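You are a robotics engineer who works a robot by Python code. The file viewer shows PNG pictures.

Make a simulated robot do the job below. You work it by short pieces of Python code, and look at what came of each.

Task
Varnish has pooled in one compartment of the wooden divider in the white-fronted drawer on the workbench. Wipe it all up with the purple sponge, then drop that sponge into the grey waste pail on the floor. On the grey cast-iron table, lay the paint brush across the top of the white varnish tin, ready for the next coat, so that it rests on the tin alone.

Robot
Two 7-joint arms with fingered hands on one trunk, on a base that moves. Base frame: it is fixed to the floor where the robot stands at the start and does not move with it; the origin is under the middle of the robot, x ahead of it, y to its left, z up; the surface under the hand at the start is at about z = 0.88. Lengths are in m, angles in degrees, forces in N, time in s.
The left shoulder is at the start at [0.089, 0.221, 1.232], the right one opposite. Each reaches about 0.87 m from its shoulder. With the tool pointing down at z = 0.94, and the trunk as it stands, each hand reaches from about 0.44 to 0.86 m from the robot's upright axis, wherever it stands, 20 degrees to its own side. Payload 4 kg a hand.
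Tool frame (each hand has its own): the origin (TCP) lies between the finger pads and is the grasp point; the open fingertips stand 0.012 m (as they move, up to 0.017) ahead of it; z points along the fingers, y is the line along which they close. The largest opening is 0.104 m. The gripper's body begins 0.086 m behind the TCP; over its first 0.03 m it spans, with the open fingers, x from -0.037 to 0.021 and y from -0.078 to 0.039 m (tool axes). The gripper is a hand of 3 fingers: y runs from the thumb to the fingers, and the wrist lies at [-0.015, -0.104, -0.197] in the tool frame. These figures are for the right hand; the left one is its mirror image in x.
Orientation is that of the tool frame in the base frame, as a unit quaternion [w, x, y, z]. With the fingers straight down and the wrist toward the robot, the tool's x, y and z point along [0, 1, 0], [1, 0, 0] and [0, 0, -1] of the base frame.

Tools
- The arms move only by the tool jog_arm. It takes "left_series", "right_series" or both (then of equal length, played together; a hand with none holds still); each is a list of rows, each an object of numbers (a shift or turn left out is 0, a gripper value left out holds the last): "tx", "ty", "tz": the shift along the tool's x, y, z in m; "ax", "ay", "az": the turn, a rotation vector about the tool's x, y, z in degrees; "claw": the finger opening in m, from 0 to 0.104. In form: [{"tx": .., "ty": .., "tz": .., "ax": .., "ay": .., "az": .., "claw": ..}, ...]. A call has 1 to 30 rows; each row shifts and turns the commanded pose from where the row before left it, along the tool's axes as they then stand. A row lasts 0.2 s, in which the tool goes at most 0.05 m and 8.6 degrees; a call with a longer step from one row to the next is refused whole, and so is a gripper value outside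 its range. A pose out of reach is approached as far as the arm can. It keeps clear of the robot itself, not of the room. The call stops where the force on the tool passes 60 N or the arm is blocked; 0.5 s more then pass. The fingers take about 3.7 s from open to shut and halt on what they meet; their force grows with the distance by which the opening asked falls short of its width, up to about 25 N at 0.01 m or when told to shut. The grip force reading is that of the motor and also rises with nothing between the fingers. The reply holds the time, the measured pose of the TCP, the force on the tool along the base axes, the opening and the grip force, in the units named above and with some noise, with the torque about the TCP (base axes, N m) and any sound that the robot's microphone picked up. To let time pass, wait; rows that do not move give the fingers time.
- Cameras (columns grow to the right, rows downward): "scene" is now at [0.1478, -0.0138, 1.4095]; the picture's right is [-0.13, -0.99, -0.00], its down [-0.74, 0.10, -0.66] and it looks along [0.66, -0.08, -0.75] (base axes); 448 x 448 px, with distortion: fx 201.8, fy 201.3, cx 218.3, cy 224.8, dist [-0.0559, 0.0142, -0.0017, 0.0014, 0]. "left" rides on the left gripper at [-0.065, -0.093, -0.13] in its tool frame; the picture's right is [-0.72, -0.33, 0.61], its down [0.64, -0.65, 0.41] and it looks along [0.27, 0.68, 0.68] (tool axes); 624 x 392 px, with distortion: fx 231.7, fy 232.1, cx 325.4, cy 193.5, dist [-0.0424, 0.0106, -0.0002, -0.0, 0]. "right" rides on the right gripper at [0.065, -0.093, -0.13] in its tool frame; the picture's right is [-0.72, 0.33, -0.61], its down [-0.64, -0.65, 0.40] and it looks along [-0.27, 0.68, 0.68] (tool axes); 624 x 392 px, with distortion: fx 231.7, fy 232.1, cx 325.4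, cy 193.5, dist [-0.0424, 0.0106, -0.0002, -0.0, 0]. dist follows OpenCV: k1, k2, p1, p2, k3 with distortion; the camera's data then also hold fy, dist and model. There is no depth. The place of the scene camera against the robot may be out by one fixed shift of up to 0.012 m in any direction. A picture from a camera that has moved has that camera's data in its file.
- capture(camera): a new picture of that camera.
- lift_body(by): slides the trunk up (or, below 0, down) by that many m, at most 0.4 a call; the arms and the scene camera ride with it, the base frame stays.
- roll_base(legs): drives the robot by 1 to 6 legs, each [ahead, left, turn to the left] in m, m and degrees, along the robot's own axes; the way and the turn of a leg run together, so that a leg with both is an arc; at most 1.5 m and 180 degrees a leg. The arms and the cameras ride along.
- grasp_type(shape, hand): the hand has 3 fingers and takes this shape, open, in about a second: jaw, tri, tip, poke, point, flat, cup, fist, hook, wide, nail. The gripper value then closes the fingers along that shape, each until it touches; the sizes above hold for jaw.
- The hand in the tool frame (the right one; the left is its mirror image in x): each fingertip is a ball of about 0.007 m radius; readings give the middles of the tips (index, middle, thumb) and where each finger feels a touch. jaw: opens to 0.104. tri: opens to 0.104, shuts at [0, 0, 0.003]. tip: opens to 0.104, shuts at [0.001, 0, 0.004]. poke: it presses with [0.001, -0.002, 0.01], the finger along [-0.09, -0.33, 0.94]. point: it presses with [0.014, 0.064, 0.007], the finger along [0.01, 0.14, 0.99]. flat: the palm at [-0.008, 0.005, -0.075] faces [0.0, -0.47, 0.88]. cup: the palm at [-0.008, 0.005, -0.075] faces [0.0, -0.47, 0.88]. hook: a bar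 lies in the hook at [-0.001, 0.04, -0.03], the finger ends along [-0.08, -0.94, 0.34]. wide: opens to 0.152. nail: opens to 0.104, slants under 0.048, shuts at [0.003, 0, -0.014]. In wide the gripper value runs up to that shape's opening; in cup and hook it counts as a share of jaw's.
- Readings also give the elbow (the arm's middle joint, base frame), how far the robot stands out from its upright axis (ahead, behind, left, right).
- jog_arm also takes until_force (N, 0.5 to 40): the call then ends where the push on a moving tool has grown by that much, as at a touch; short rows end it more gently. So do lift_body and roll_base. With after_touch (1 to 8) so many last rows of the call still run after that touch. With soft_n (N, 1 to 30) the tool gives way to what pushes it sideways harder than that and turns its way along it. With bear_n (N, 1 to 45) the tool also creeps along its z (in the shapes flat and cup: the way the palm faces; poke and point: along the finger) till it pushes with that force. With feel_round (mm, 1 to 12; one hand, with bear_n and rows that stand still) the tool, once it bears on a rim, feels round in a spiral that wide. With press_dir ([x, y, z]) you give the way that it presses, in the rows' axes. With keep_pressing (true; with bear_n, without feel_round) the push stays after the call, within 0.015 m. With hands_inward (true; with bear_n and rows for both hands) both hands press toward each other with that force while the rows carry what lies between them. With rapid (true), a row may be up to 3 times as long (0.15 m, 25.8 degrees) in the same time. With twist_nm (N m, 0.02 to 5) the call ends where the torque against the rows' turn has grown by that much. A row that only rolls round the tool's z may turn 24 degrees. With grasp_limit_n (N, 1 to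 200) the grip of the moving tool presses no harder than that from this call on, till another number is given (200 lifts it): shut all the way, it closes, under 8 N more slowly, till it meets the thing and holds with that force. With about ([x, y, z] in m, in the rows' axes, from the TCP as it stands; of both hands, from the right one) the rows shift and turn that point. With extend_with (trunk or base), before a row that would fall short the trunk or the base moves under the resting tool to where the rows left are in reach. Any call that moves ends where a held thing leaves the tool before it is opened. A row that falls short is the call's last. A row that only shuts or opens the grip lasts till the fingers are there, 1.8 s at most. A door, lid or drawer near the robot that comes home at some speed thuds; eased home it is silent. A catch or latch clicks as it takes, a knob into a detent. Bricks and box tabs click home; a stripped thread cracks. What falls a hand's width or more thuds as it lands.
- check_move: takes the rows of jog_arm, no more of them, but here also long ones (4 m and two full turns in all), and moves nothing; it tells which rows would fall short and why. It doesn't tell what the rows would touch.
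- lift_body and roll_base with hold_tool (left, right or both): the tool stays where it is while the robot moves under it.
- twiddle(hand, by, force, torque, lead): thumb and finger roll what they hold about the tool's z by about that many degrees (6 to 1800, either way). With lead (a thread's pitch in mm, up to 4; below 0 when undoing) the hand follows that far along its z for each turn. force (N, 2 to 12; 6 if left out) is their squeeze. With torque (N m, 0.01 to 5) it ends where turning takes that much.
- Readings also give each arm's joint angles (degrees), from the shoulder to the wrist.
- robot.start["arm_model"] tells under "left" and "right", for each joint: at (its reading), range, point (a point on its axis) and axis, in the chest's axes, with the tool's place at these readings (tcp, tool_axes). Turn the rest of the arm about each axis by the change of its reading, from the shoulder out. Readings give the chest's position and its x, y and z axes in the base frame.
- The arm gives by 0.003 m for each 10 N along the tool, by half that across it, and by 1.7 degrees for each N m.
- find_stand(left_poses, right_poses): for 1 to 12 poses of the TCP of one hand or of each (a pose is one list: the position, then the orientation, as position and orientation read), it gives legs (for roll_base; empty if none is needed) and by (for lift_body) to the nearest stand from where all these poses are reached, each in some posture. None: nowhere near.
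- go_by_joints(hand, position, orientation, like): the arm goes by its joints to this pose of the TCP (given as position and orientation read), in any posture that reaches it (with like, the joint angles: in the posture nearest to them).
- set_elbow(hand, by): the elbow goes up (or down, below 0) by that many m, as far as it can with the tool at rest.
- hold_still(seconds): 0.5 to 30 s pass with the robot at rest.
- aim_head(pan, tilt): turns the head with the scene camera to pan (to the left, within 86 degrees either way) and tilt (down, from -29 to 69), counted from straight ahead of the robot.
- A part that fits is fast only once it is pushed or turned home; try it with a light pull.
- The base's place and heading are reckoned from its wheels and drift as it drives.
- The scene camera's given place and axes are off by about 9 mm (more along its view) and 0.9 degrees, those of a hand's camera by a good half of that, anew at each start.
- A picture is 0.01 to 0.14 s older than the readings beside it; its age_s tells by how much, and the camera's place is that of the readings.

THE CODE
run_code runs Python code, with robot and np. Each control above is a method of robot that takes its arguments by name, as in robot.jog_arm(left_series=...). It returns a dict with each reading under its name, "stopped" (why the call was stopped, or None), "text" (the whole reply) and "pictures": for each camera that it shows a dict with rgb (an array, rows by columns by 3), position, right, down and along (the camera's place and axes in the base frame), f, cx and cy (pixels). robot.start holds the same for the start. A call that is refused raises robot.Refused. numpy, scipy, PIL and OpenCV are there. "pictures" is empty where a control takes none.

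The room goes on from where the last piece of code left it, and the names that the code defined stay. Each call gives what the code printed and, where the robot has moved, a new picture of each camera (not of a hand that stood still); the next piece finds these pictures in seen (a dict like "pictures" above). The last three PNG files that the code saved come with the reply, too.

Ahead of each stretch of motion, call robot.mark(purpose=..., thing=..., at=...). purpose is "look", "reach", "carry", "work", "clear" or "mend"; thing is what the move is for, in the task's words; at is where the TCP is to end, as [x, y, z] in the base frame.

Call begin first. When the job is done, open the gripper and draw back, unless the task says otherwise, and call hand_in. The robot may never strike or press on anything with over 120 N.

Request:
begin()

```text
The code runs in /workdir/runs/start0.
t: 0.0
left_position: [0.5668, 0.0408, 1.1577]
left_orientation: [-0.001, 0.707, 0.707, 0.0]
left_wrist_force: [0.1, -0.2, -0.1]
left_wrist_torque: [-0.04, -0.03, 0.01]
left_opening: 0.1038
left_gripper_force: 0.2
left_shape: jaw
left_fingertips: [[-0.0063, 0.0573, 0.002], [0.0108, 0.0588, 0.0038], [-0.0001, -0.0594, 0.0022]]
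left_joint angles: [68.1, 29.9, -31.3, 108.3, 42.1, -115.4, 58.5]
left_elbow: [0.3938, 0.3002, 1.1601]
right_position: [0.4921, -0.3226, 1.098]
right_orientation: [-0.002, 0.707, 0.707, 0.0]
right_wrist_force: [-0.2, 0.9, 1.1]
right_wrist_torque: [-0.01, -0.01, 0.01]
right_opening: 0.1039
right_gripper_force: 0.0
right_shape: jaw
right_fingertips: [[0.006, 0.0583, 0.0038], [-0.0109, 0.0588, 0.004], [0.0003, -0.0584, 0.0018]]
right_joint angles: [22.7, 59.9, 7.5, 127.7, 58.5, -101.6, 34.5]
right_elbow: [0.1969, -0.4939, 1.091]
trunk travel left (down, up): [-0.635, 0.305]
robot x, y, heading: [-0.0031, -0.0016, -0.0]
stands out: [0.643, 0.306, 0.372, 0.577]
chest position: [0.0034, -0.0013, 1.2192]
chest axes: [[1.0, 0.0, -0.0025], [0.0, 1.0, 0.0012], [0.0025, -0.0012, 1.0]]
head pan, tilt: [-7.3, 48.3]
at 0 s; pictures: scene, right, left
```

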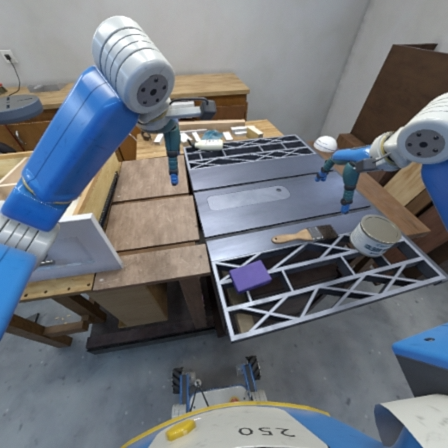

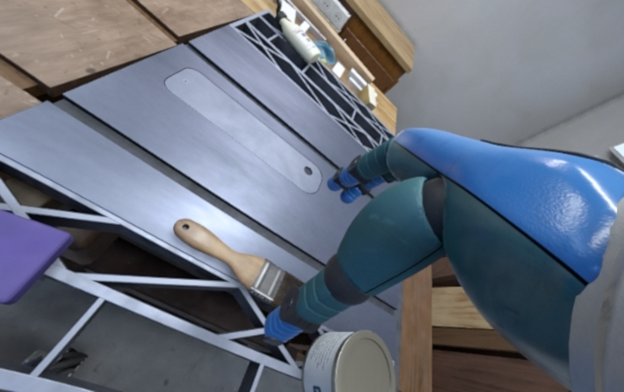

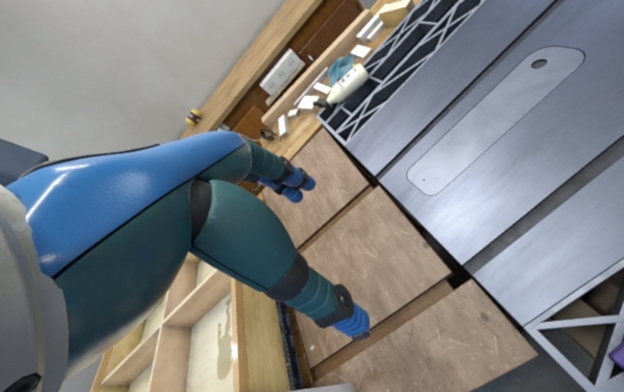

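```python
import cv2, json, os
from PIL import Image
S=robot.start
print([k for k in S.keys()])
for c,p in S['pictures'].items():
    print(c,{k:(v if k!='rgb' else v.shape) for k,v in p.items()})
print(S['arm_model'])
def save(p,name,scale=2,crop=None):
    im=p['rgb'] if isinstance(p,dict) else p
    if crop: im=im[crop[1]:crop[3],crop[0]:crop[2]]
    im=cv2.resize(np.ascontiguousarray(im),None,fx=scale,fy=scale,interpolation=cv2.INTER_CUBIC)
    Image.fromarray(im).save(name)
save(S['pictures']['scene'],'s0.png',3)
save(S['pictures']['left'],'l0.png',2)
save(S['pictures']['right'],'r0.png',2)
```

```text
['stopped', 'text', 't', 'left_position', 'left_orientation', 'left_wrist_force', 'left_wrist_torque', 'left_opening', 'left_gripper_force', 'left_shape', 'left_fingertips', 'left_joint angles', 'left_elbow', 'right_position', 'right_orientation', 'right_wrist_force', 'right_wrist_torque', 'right_opening', 'right_gripper_force', 'right_shape', 'right_fingertips', 'right_joint angles', 'right_elbow', 'trunk travel left (down, up)', 'robot x, y, heading', 'stands out', 'chest position', 'chest axes', 'head pan, tilt', 'pictures', 'arm_model']
scene {'position': array([ 0.1478, -0.0138,  1.4095]), 'right': array([-1.276e-01, -9.918e-01, -9.000e-04]), 'down': array([-0.7426,  0.0962, -0.6629]), 'along': array([ 0.6575, -0.0839, -0.7488]), 'f': 201.8, 'cx': 218.3, 'cy': 224.8, 'fy': 201.3, 'dist': array([-0.0559,  0.0142, -0.0017,  0.0014,  0.    ]), 'model': 'radial', 'age_s': 0.112, 'rgb': (448, 448, 3)}
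right {'position': array([ 0.3995, -0.257 ,  1.2275]), 'right': array([ 0.3268, -0.7202,  0.612 ]), 'down': array([-0.6537, -0.6399, -0.404 ]), 'along': array([ 0.6826, -0.268 , -0.6799]), 'f': 231.7, 'cx': 325.4, 'cy': 193.5, 'fy': 232.1, 'dist': array([-0.0424,  0.0106, -0.0002, -0.    ,  0.    ]), 'model': 'radial', 'age_s': 0.112, 'rgb': (392, 624, 3)}
left {'position': array([ 0.4751, -0.0235,  1.2858]), 'right': array([-0.3274, -0.719 , -0.613 ]), 'down': array([-0.6543,  0.6405, -0.4019]), 'along': array([ 0.6817,  0.2695, -0.6802]), 'f': 231.7, 'cx': 325.4, 'cy': 193.5, 'fy': 232.1, 'dist': array([-0.0424,  0.0106, -0.0002, -0.    ,  0.    ]), 'model': 'radial', 'age_s': 0.108, 'rgb': (392, 624, 3)}
{'left': {'at': [68.12, 29.86, -31.29, 108.34, 42.09, -115.43, 58.48], 'range': [[-66.0, 170.0], [-23.0, 147.0], [-147.0, 147.0], [2.0, 144.0], [-164.0, 164.0], [-115.0, 115.0], [-172.0, 172.0]], 'point': [[0.0669, 0.1565, 0.0008], [0.0861, 0.2227, 0.0132], [0.1731, 0.2531, -0.0137], [0.3887, 0.3029, -0.0595], [0.4304, 0.2265, 0.0022], [0.4557, 0.0591, 0.139], [0.489, 0.0591, 0.0952]], 'axis': [[0.0007, -0.9557, -0.2944], [0.3705, -0.2731, 0.8878], [-0.906, -0.3167, 0.2807], [-0.0176, -0.6343, -0.7729], [-0.1162, 0.769, -0.6286], [-0.6788, -0.5235, -0.515], [-0.6049, 0.0011, 0.7963]], 'slides': [False, False, False, False, False, False, False], 'tcp': [0.5609, 0.0438, -0.0578], 'tool_axes': [[0.0, 1.0, -0.0014], [1.0, 0.0001, 0.0039], [0.0039, -0.0014, -1.0]]}, 'right': {'at': [22.68, 59.89, 7.51, 127.73, 58.48, -101.6, 34.51], 'range': [[-66.0, 170.0], [-23.0, 147.0], [-147.0, 147.0], [2.0, 144.0], [-164.0, 164.0], [-115.0, 115.0], [-172.0, 172.0]], 'point': [[0.0669, -0.1535, 0.0012], [0.0749, -0.223, 0.0029], [0.1022, -0.3045, -0.0399], [0.1923, -0.4933, -0.1255],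 [0.2686, -0.4557, -0.0611], [0.3821, -0.3347, 0.0798], [0.4153, -0.3348, 0.036]], 'axis': [[-0.0008, -0.955, 0.2967], [-0.9217, -0.1144, -0.3706], [0.2845, -0.8488, -0.4457], [-0.3818, -0.5267, 0.7595], [0.5214, 0.5557, 0.6475], [0.451, -0.8237, 0.3437], [0.6047, -0.0013, -0.7965]], 'slides': [False, False, False, False, False, False, False], 'tcp': [0.4872, -0.3199, -0.1171], 'tool_axes': [[0.0003, 1.0, -0.0014], [1.0, -0.0003, 0.0036], [0.0036, -0.0014, -1.0]]}}
at 0 s; pictures: s0.png, l0.png, r0.png
```

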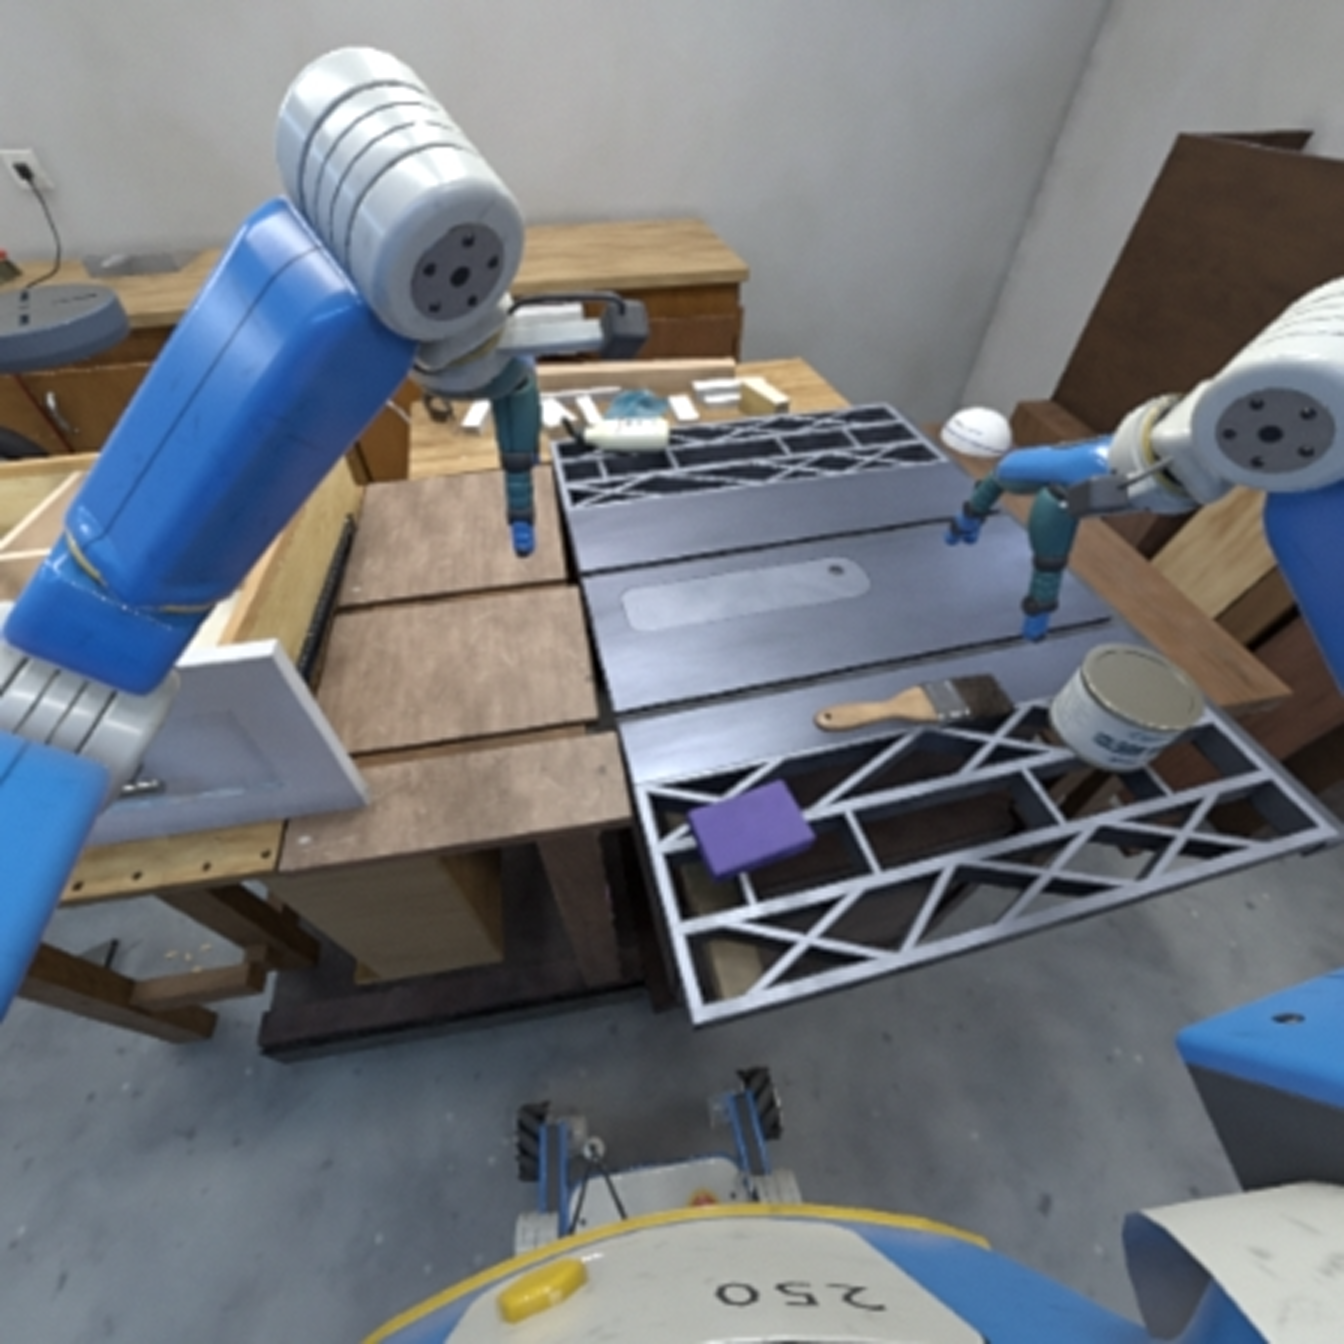

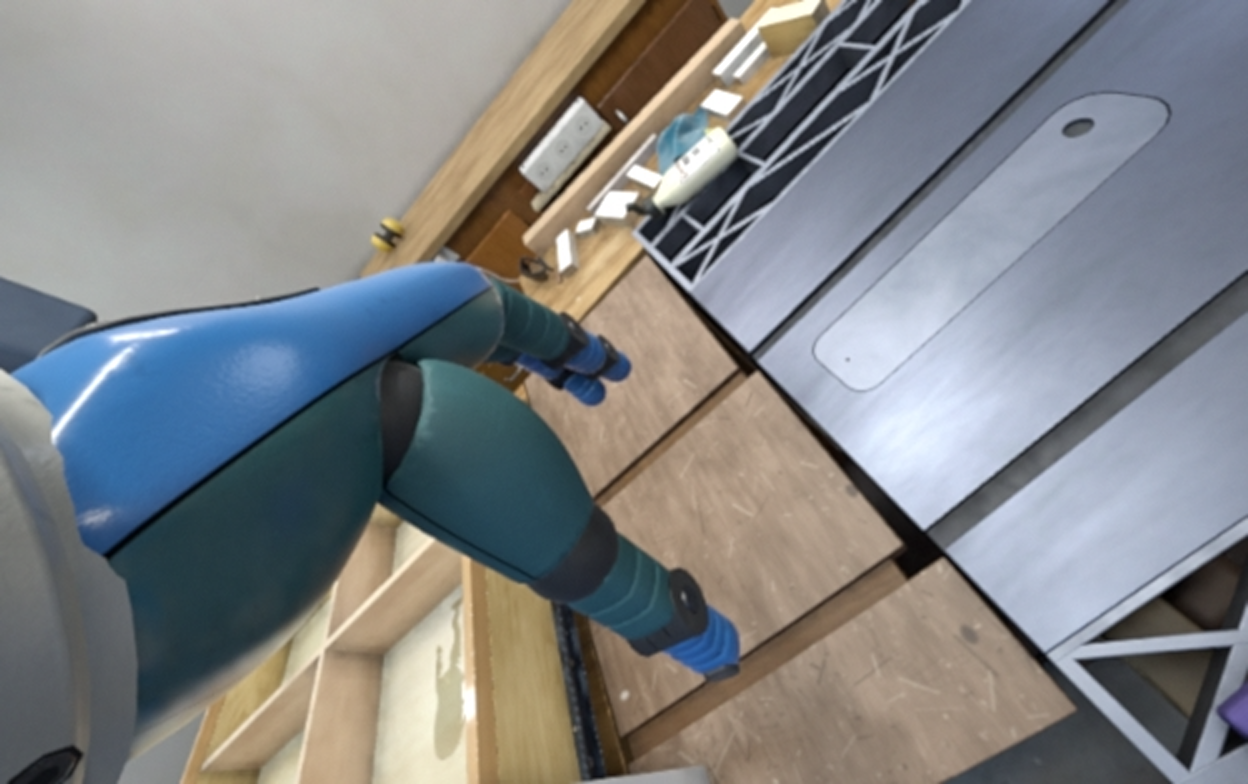

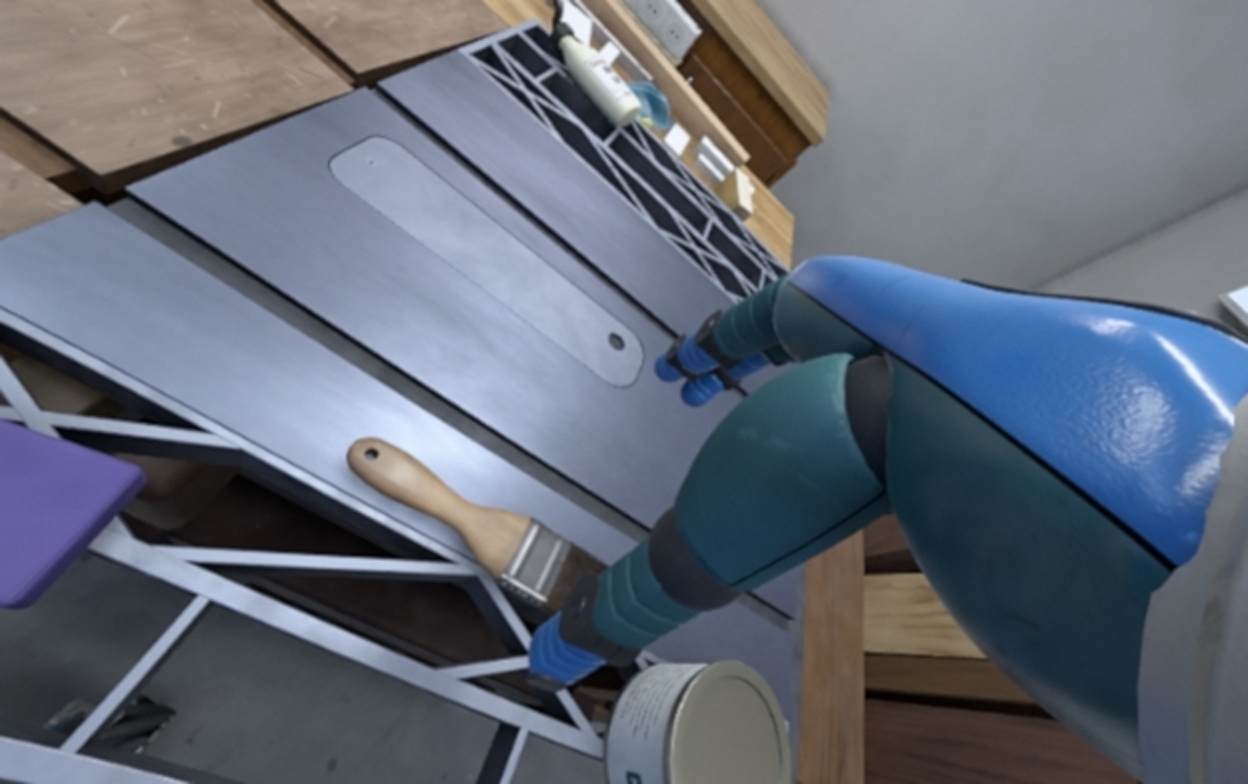

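```python
from scipy.spatial.transform import Rotation as Rot
def Kd(p): return np.array([[p['f'],0,p['cx']],[0,p.get('fy',p['f']),p['cy']],[0,0,1.]]), np.array(p.get('dist',np.zeros(5)),float)
def Rc(p): return np.stack([p['right'],p['down'],p['along']],1)
def ray(p,u,v):
    K,d=Kd(p)
    x=cv2.undistortPointsIter(np.array([[[u,v]]],float),K,d,None,None,(3,100,1e-9))[0,0]
    r=Rc(p)@np.array([x[0],x[1],1]); return np.array(p['position']),r/np.linalg.norm(r)
def hit(p,u,v,z):
    o,r=ray(p,u,v); return o+r*(z-o[2])/r[2]
def proj(p,X):
    X=np.atleast_2d(np.array(X,float)); K,d=Kd(p)
    Xc=(X-p['position'])@Rc(p)
    return cv2.projectPoints(Xc,np.zeros(3),np.zeros(3),K,d)[0][:,0]
def tri(*obs):
    A=np.zeros((3,3));b=np.zeros(3);rs=[]
    for p,u,v in obs:
        o,r=ray(p,u,v);M=np.eye(3)-np.outer(r,r);A+=M;b+=M@o;rs.append((o,M))
    X=np.linalg.solve(A,b)
    return X,[round(float(np.linalg.norm(M@(X-o))),4) for o,M in rs]
def px(u,v,s,crop=(0,0)): return ((u+.5)/s-.5+crop[0],(v+.5)/s-.5+crop[1])
np.set_printoptions(precision=4,suppress=True)
P0=S['pictures']
s0,l0,r0=P0['scene'],P0['left'],P0['right']
print('insert hole',tri((s0,*px(836,570,3)),(l0,*px(1077,127,2)),(r0,*px(617,341,2))))
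print('insert hole LR',tri((l0,*px(1077,127,2)),(r0,*px(617,341,2))))
print('small hole LR',tri((l0,*px(848,359,2)),(r0,*px(371,161,2))))
print('brush hole',tri((s0,*px(827,719,3)),(r0,*px(371,453,2))))
robot.mark(purpose='look',thing='white-fronted drawer and grey waste pail')
r=robot.aim_head(pan=55,tilt=45)
print(r['text'])
s1=r['pictures'].get('scene') or robot.capture(camera='scene')['pictures']['scene']
save(s1,'s1.png',3)
```

```text
insert hole (array([ 0.7674, -0.3359,  0.8831]), [0.007, 0.004, 0.0038])
insert hole LR (array([ 0.7707, -0.3345,  0.8779]), [0.0012, 0.0012])
small hole LR (array([ 0.7285, -0.0566,  0.8816]), [0.0027, 0.0027])
brush hole (array([ 0.506 , -0.2358,  0.9119]), [0.004, 0.004])
t: 1.7
left_position: [0.5665, 0.0409, 1.1577]
left_orientation: [-0.001, 0.707, 0.707, 0.0]
left_wrist_force: [0.0, 0.6, -0.1]
left_wrist_torque: [0.02, -0.02, 0.01]
left_opening: 0.1038
left_gripper_force: 0.1
left_shape: jaw
left_fingertips: [[-0.0063, 0.0573, 0.002], [0.0108, 0.0588, 0.0038], [-0.0001, -0.0594, 0.0022]]
left_joint angles: [68.2, 29.8, -31.3, 108.3, 42.1, -115.5, 58.5]
left_elbow: [0.3938, 0.3002, 1.1601]
right_position: [0.4924, -0.3226, 1.0982]
right_orientation: [-0.002, 0.707, 0.707, 0.0]
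right_wrist_force: [-0.6, 0.8, 0.1]
right_wrist_torque: [0.01, -0.02, -0.02]
right_opening: 0.1039
right_gripper_force: 0.0
right_shape: jaw
right_fingertips: [[0.006, 0.0583, 0.0038], [-0.0109, 0.0588, 0.004], [0.0003, -0.0584, 0.0018]]
right_joint angles: [22.8, 59.9, 7.5, 127.6, 58.6, -101.6, 34.5]
right_elbow: [0.1958, -0.4965, 1.0922]
trunk travel left (down, up): [-0.635, 0.305]
robot x, y, heading: [-0.0031, -0.0016, -0.0]
stands out: [0.643, 0.306, 0.372, 0.577]
chest position: [0.0034, -0.0012, 1.2192]
chest axes: [[1.0, 0.0, -0.0025], [0.0, 1.0, 0.0012], [0.0025, -0.0012, 1.0]]
head pan, tilt: [54.9, 45.0]
at 2 s; pictures: scene, s1.png
```

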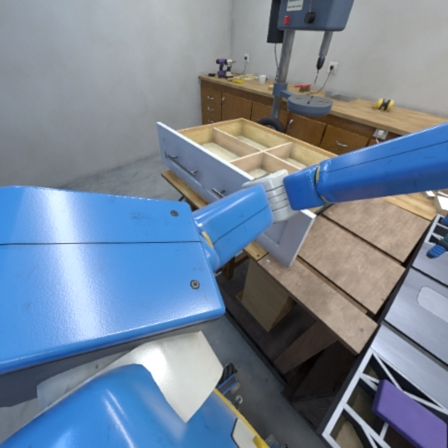

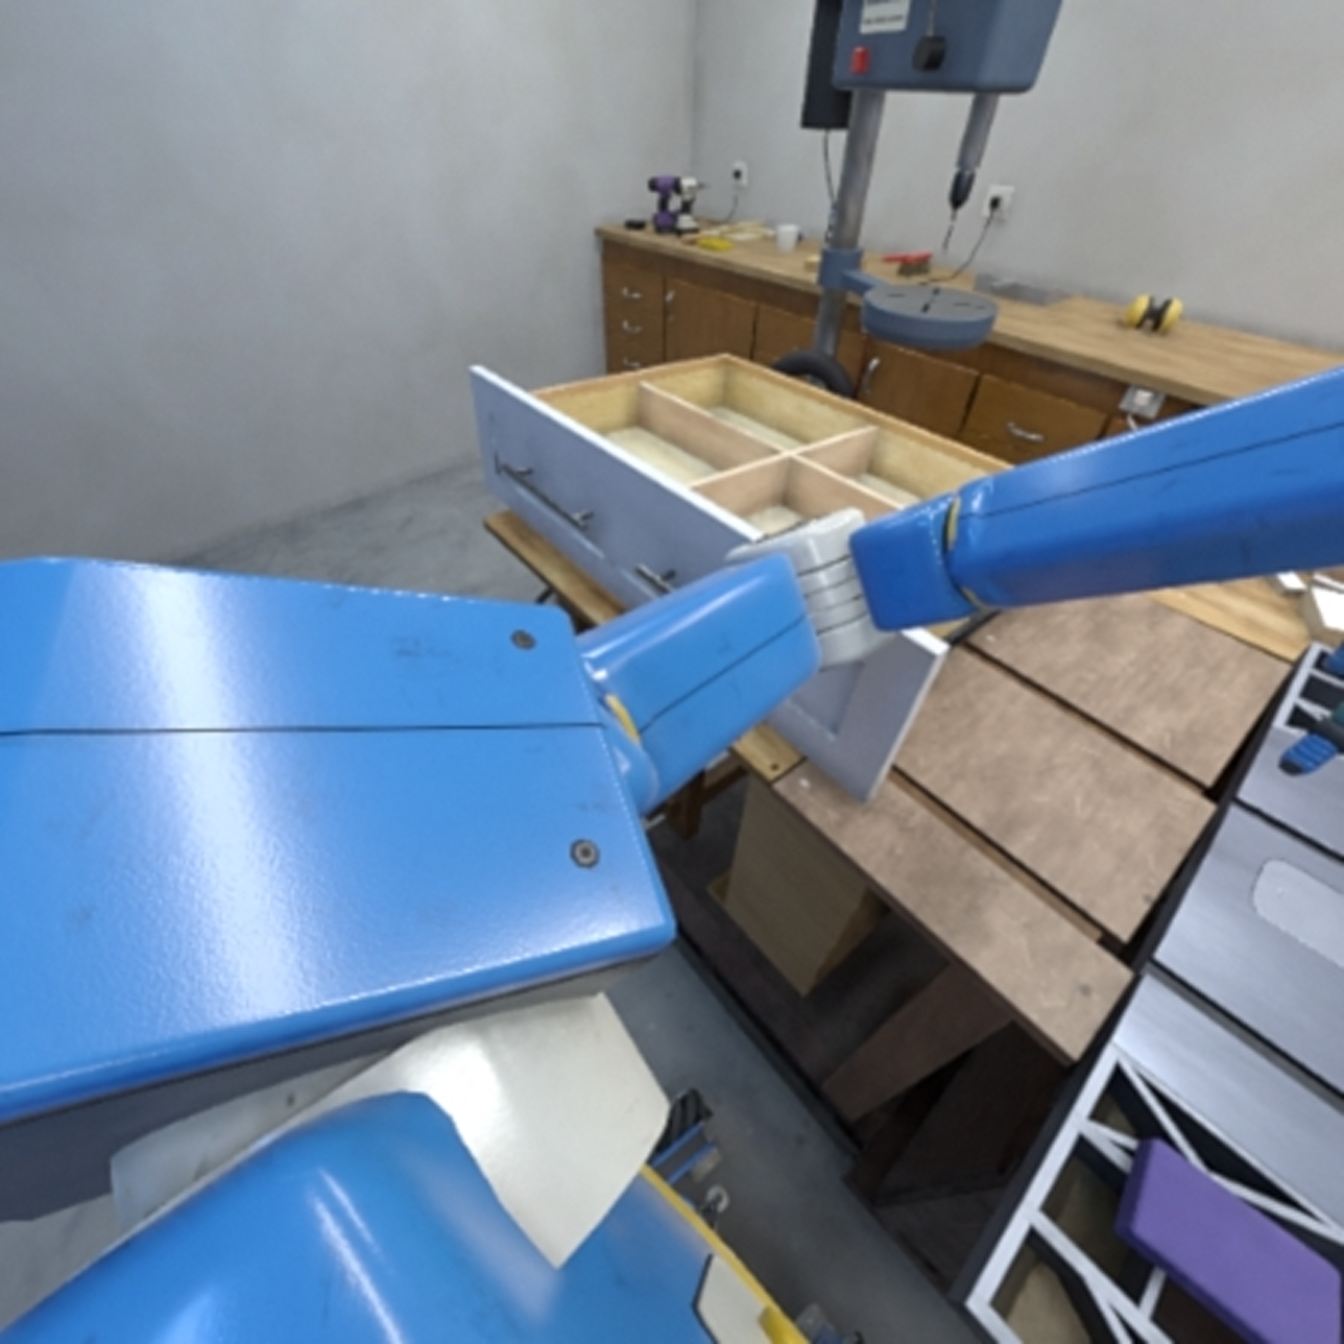

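```python
robot.mark(purpose='look',thing='grey waste pail')
r=robot.aim_head(pan=-60,tilt=50)
s2=robot.capture(camera='scene')['pictures']['scene']
save(s2,'s2.png',3)
print({k:v for k,v in s2.items() if k!='rgb'})
print({k:v for k,v in s1.items() if k!='rgb'})
```

```text
{'position': array([ 0.0999, -0.0822,  1.4067]), 'right': array([-0.8664, -0.4993,  0.0015]), 'down': array([-0.3843,  0.6648, -0.6406]), 'along': array([ 0.3189, -0.5557, -0.7678]), 'f': 201.8, 'cx': 218.3, 'cy': 224.8, 'fy': 201.3, 'dist': array([-0.0559,  0.0142, -0.0017,  0.0014,  0.    ]), 'model': 'radial', 'age_s': 0.101}
{'position': array([0.1103, 0.0793, 1.4153]), 'right': array([ 0.8186, -0.5744, -0.0027]), 'down': array([-0.4081, -0.5783, -0.7064]), 'along': array([ 0.4041,  0.5794, -0.7078]), 'f': 201.8, 'cx': 218.3, 'cy': 224.8, 'fy': 201.3, 'dist': array([-0.0559,  0.0142, -0.0017,  0.0014,  0.    ]), 'model': 'radial', 'age_s': 0.117}
at 4 s; pictures: scene, s2.png
```

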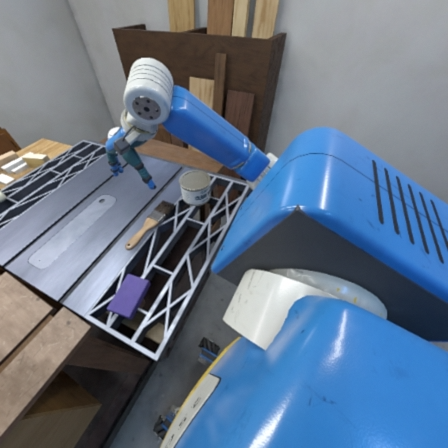

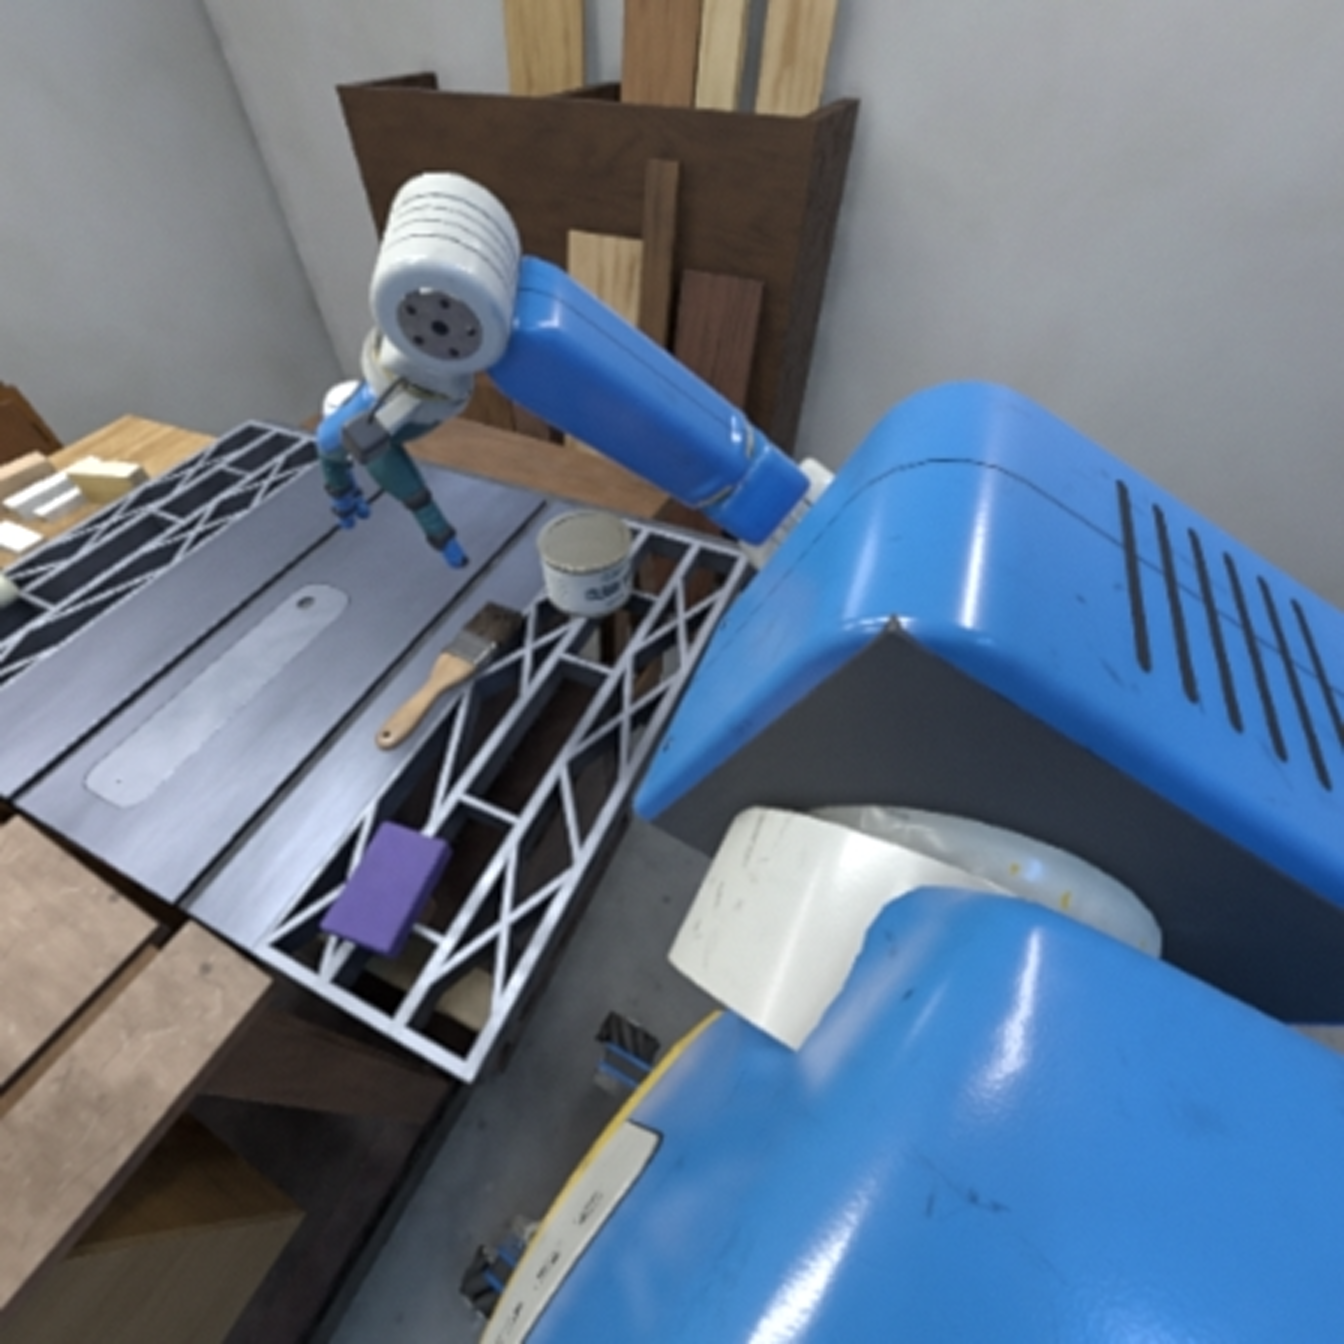

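```python
def grid(p,name,crop,scale,step=10,pts=None):
    im=(p['rgb'] if isinstance(p,dict) else p)[crop[1]:crop[3],crop[0]:crop[2]]
    im=cv2.resize(np.ascontiguousarray(im),None,fx=scale,fy=scale,interpolation=cv2.INTER_CUBIC)
    H,W=im.shape[:2]
    for u in range((crop[0]//step+1)*step,crop[2],step):
        x=int((u-crop[0]+.5)*scale); cv2.line(im,(x,0),(x,8),(255,255,0),1); cv2.putText(im,str(u),(x-12,22),0,.4,(255,255,0),1)
    for v in range((crop[1]//step+1)*step,crop[3],step):
        y=int((v-crop[1]+.5)*scale); cv2.line(im,(0,y),(8,y),(255,255,0),1); cv2.putText(im,str(v),(10,y+4),0,.4,(255,255,0),1)
    if pts is not None:
        for u,v in pts:
            cv2.drawMarker(im,(int(round((u-crop[0]+.5)*scale-.5)),int(round((v-crop[1]+.5)*scale-.5))),(255,0,0),cv2.MARKER_CROSS,9,1)
    Image.fromarray(im).save(name)
grid(s0,'a.png',(200,200,340,350),8)
grid(s2,'b.png',(70,220,210,370),8)
grid(r0,'c.png',(0,150,200,392),5)
```

```text
at 4 s; pictures: a.png, b.png, c.png
```

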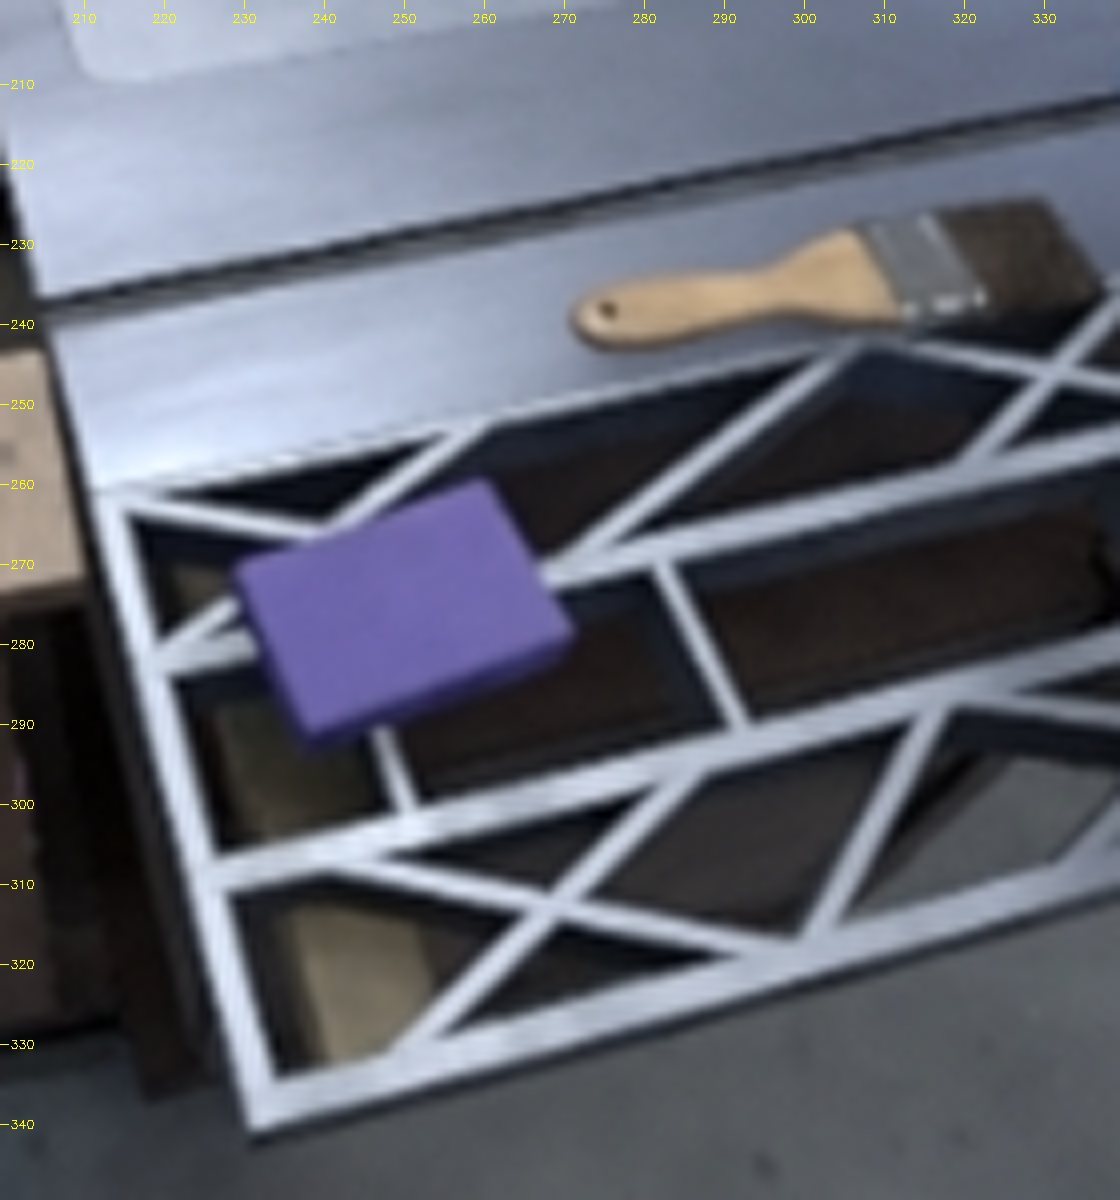

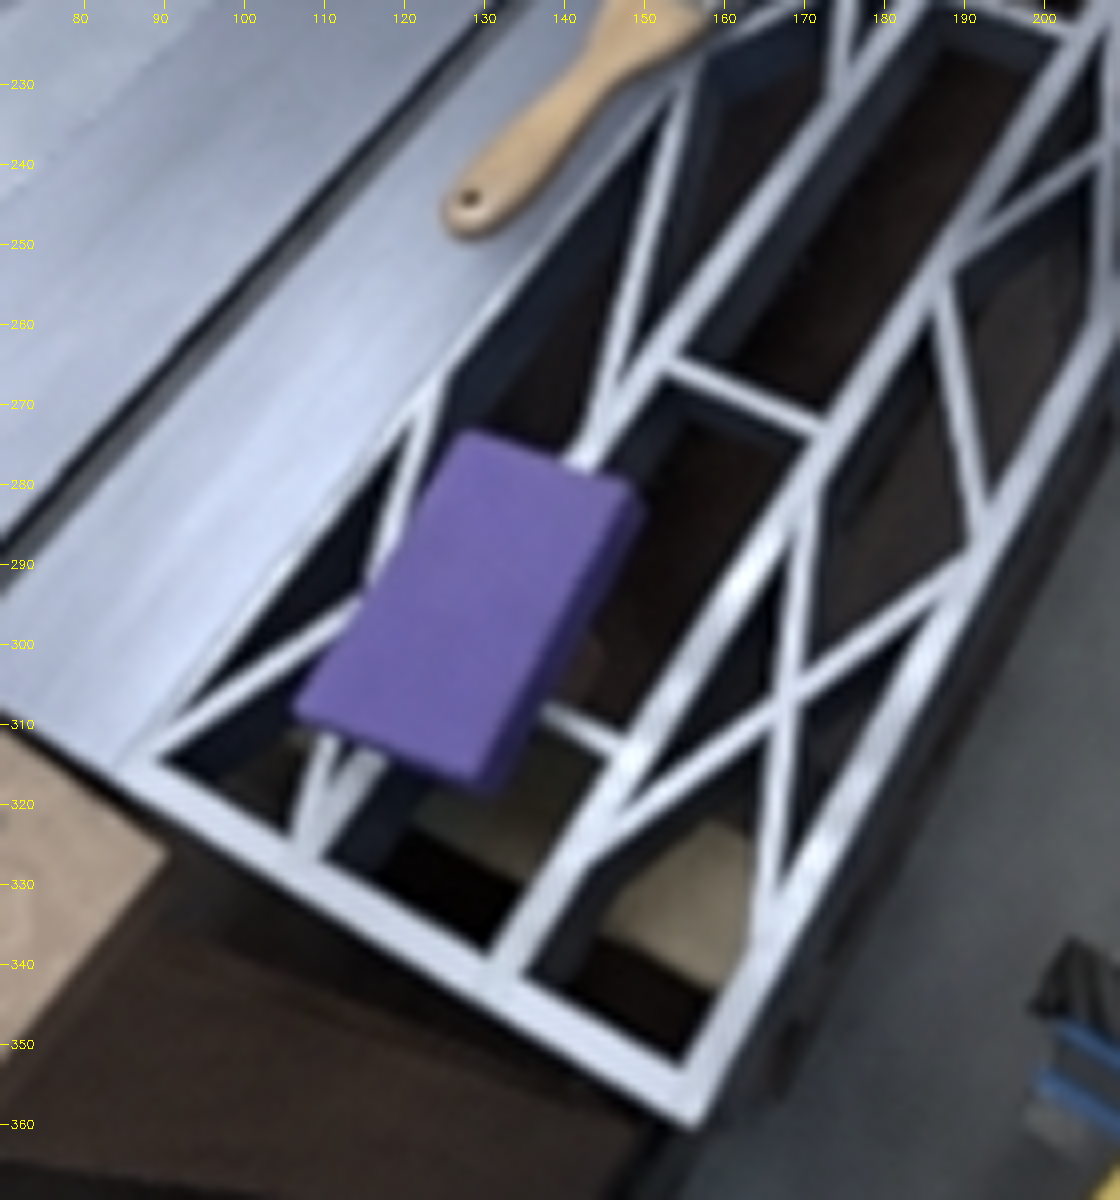

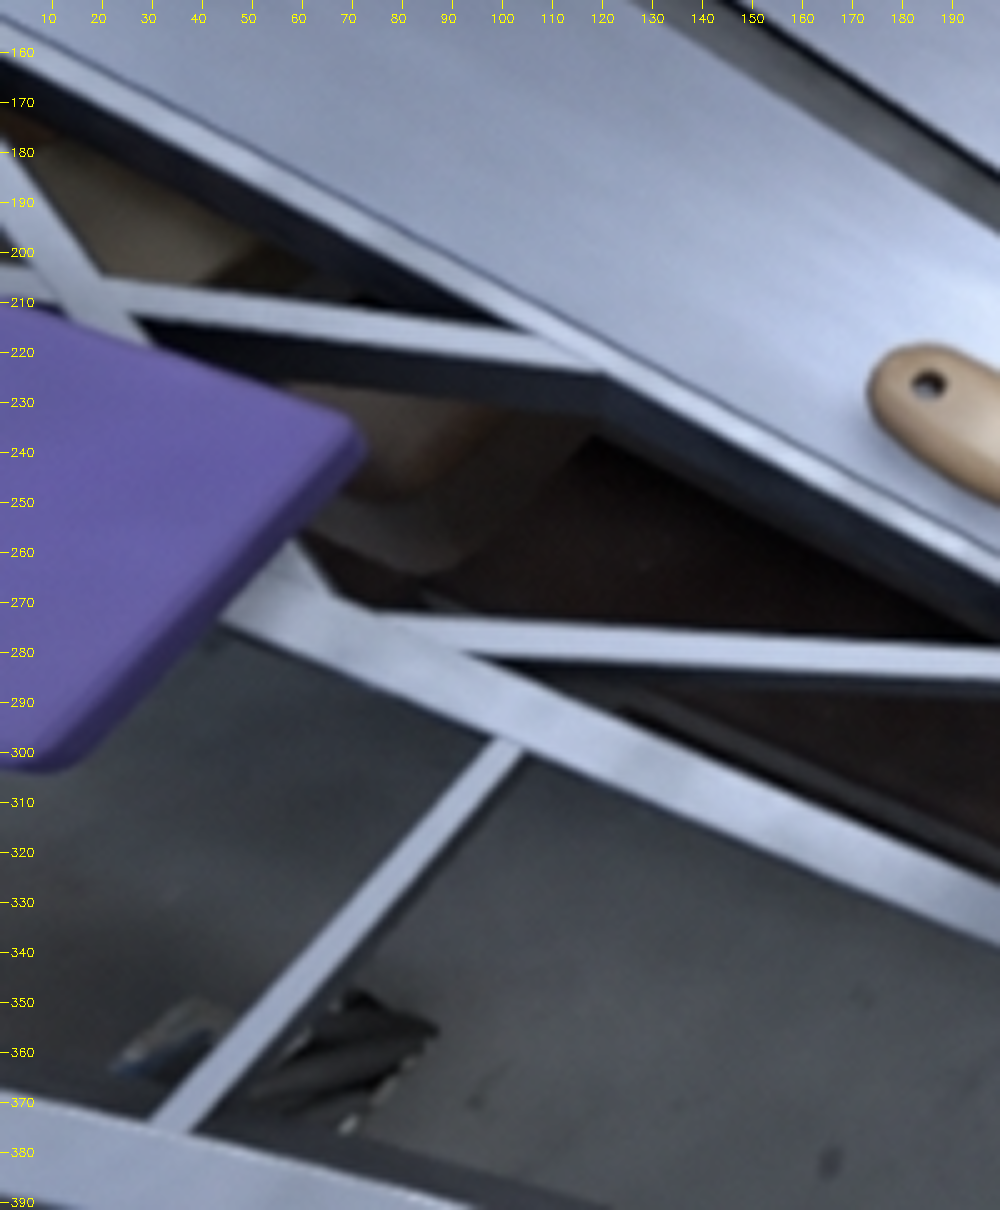

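```python
def Rq(q): return Rot.from_quat([q[1],q[2],q[3],q[0]]).as_matrix()
def qR(R):
    q=Rot.from_matrix(R).as_quat(); return [float(q[3]),float(q[0]),float(q[1]),float(q[2])]
def pose(r,h): return np.array(r[h+'_position']),Rq(r[h+'_orientation'])
def tips(r,h):
    p,R=pose(r,h); return p+np.array(r[h+'_fingertips'])@R.T
tl,tr=tips(S,'left'),tips(S,'right')
def tile(items,name,size=30,scale=10,cols=4):
    T=[]
    for p,X in items:
        uv=proj(p,X); c=uv.mean(0).round().astype(int)
        im=cv2.copyMakeBorder(p['rgb'],size,size,size,size,cv2.BORDER_CONSTANT)
        x0,y0=c[0]-size//2,c[1]-size//2
        cr=cv2.resize(im[y0+size:y0+2*size,x0+size:x0+2*size],None,fx=scale,fy=scale,interpolation=cv2.INTER_CUBIC)
        for (u,v),x in zip(uv,np.atleast_2d(X)):
            d=(x-p['position'])@p['along']
            cv2.circle(cr,(int((u-x0+.5)*scale),int((v-y0+.5)*scale)),int(0.007/d*p['f']*scale),(255,0,0),1)
        cv2.putText(cr,f'{x0},{y0}',(2,12),0,.4,(255,255,0),1)
        T.append(cr)
    while len(T)%cols: T.append(np.zeros_like(T[0]))
    Image.fromarray(np.vstack([np.hstack(T[i:i+cols]) for i in range(0,len(T),cols)])).save(name)
tile([(s0,tl[2]),(s1,tl[2]),(s0,tr[2]),(s0,tr[:2]),(s2,tr[2]),(s2,tr[:2])],'a.png',30,12,3)
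tile([(l0,tl[2]),(l0,tl[:2]),(r0,tr[2]),(r0,tr[:2])],'b.png',70,8,2)
grid(l0,'c.png',(80,230,380,392),4)
```

```text
at 4 s; pictures: a.png, b.png, c.png
```

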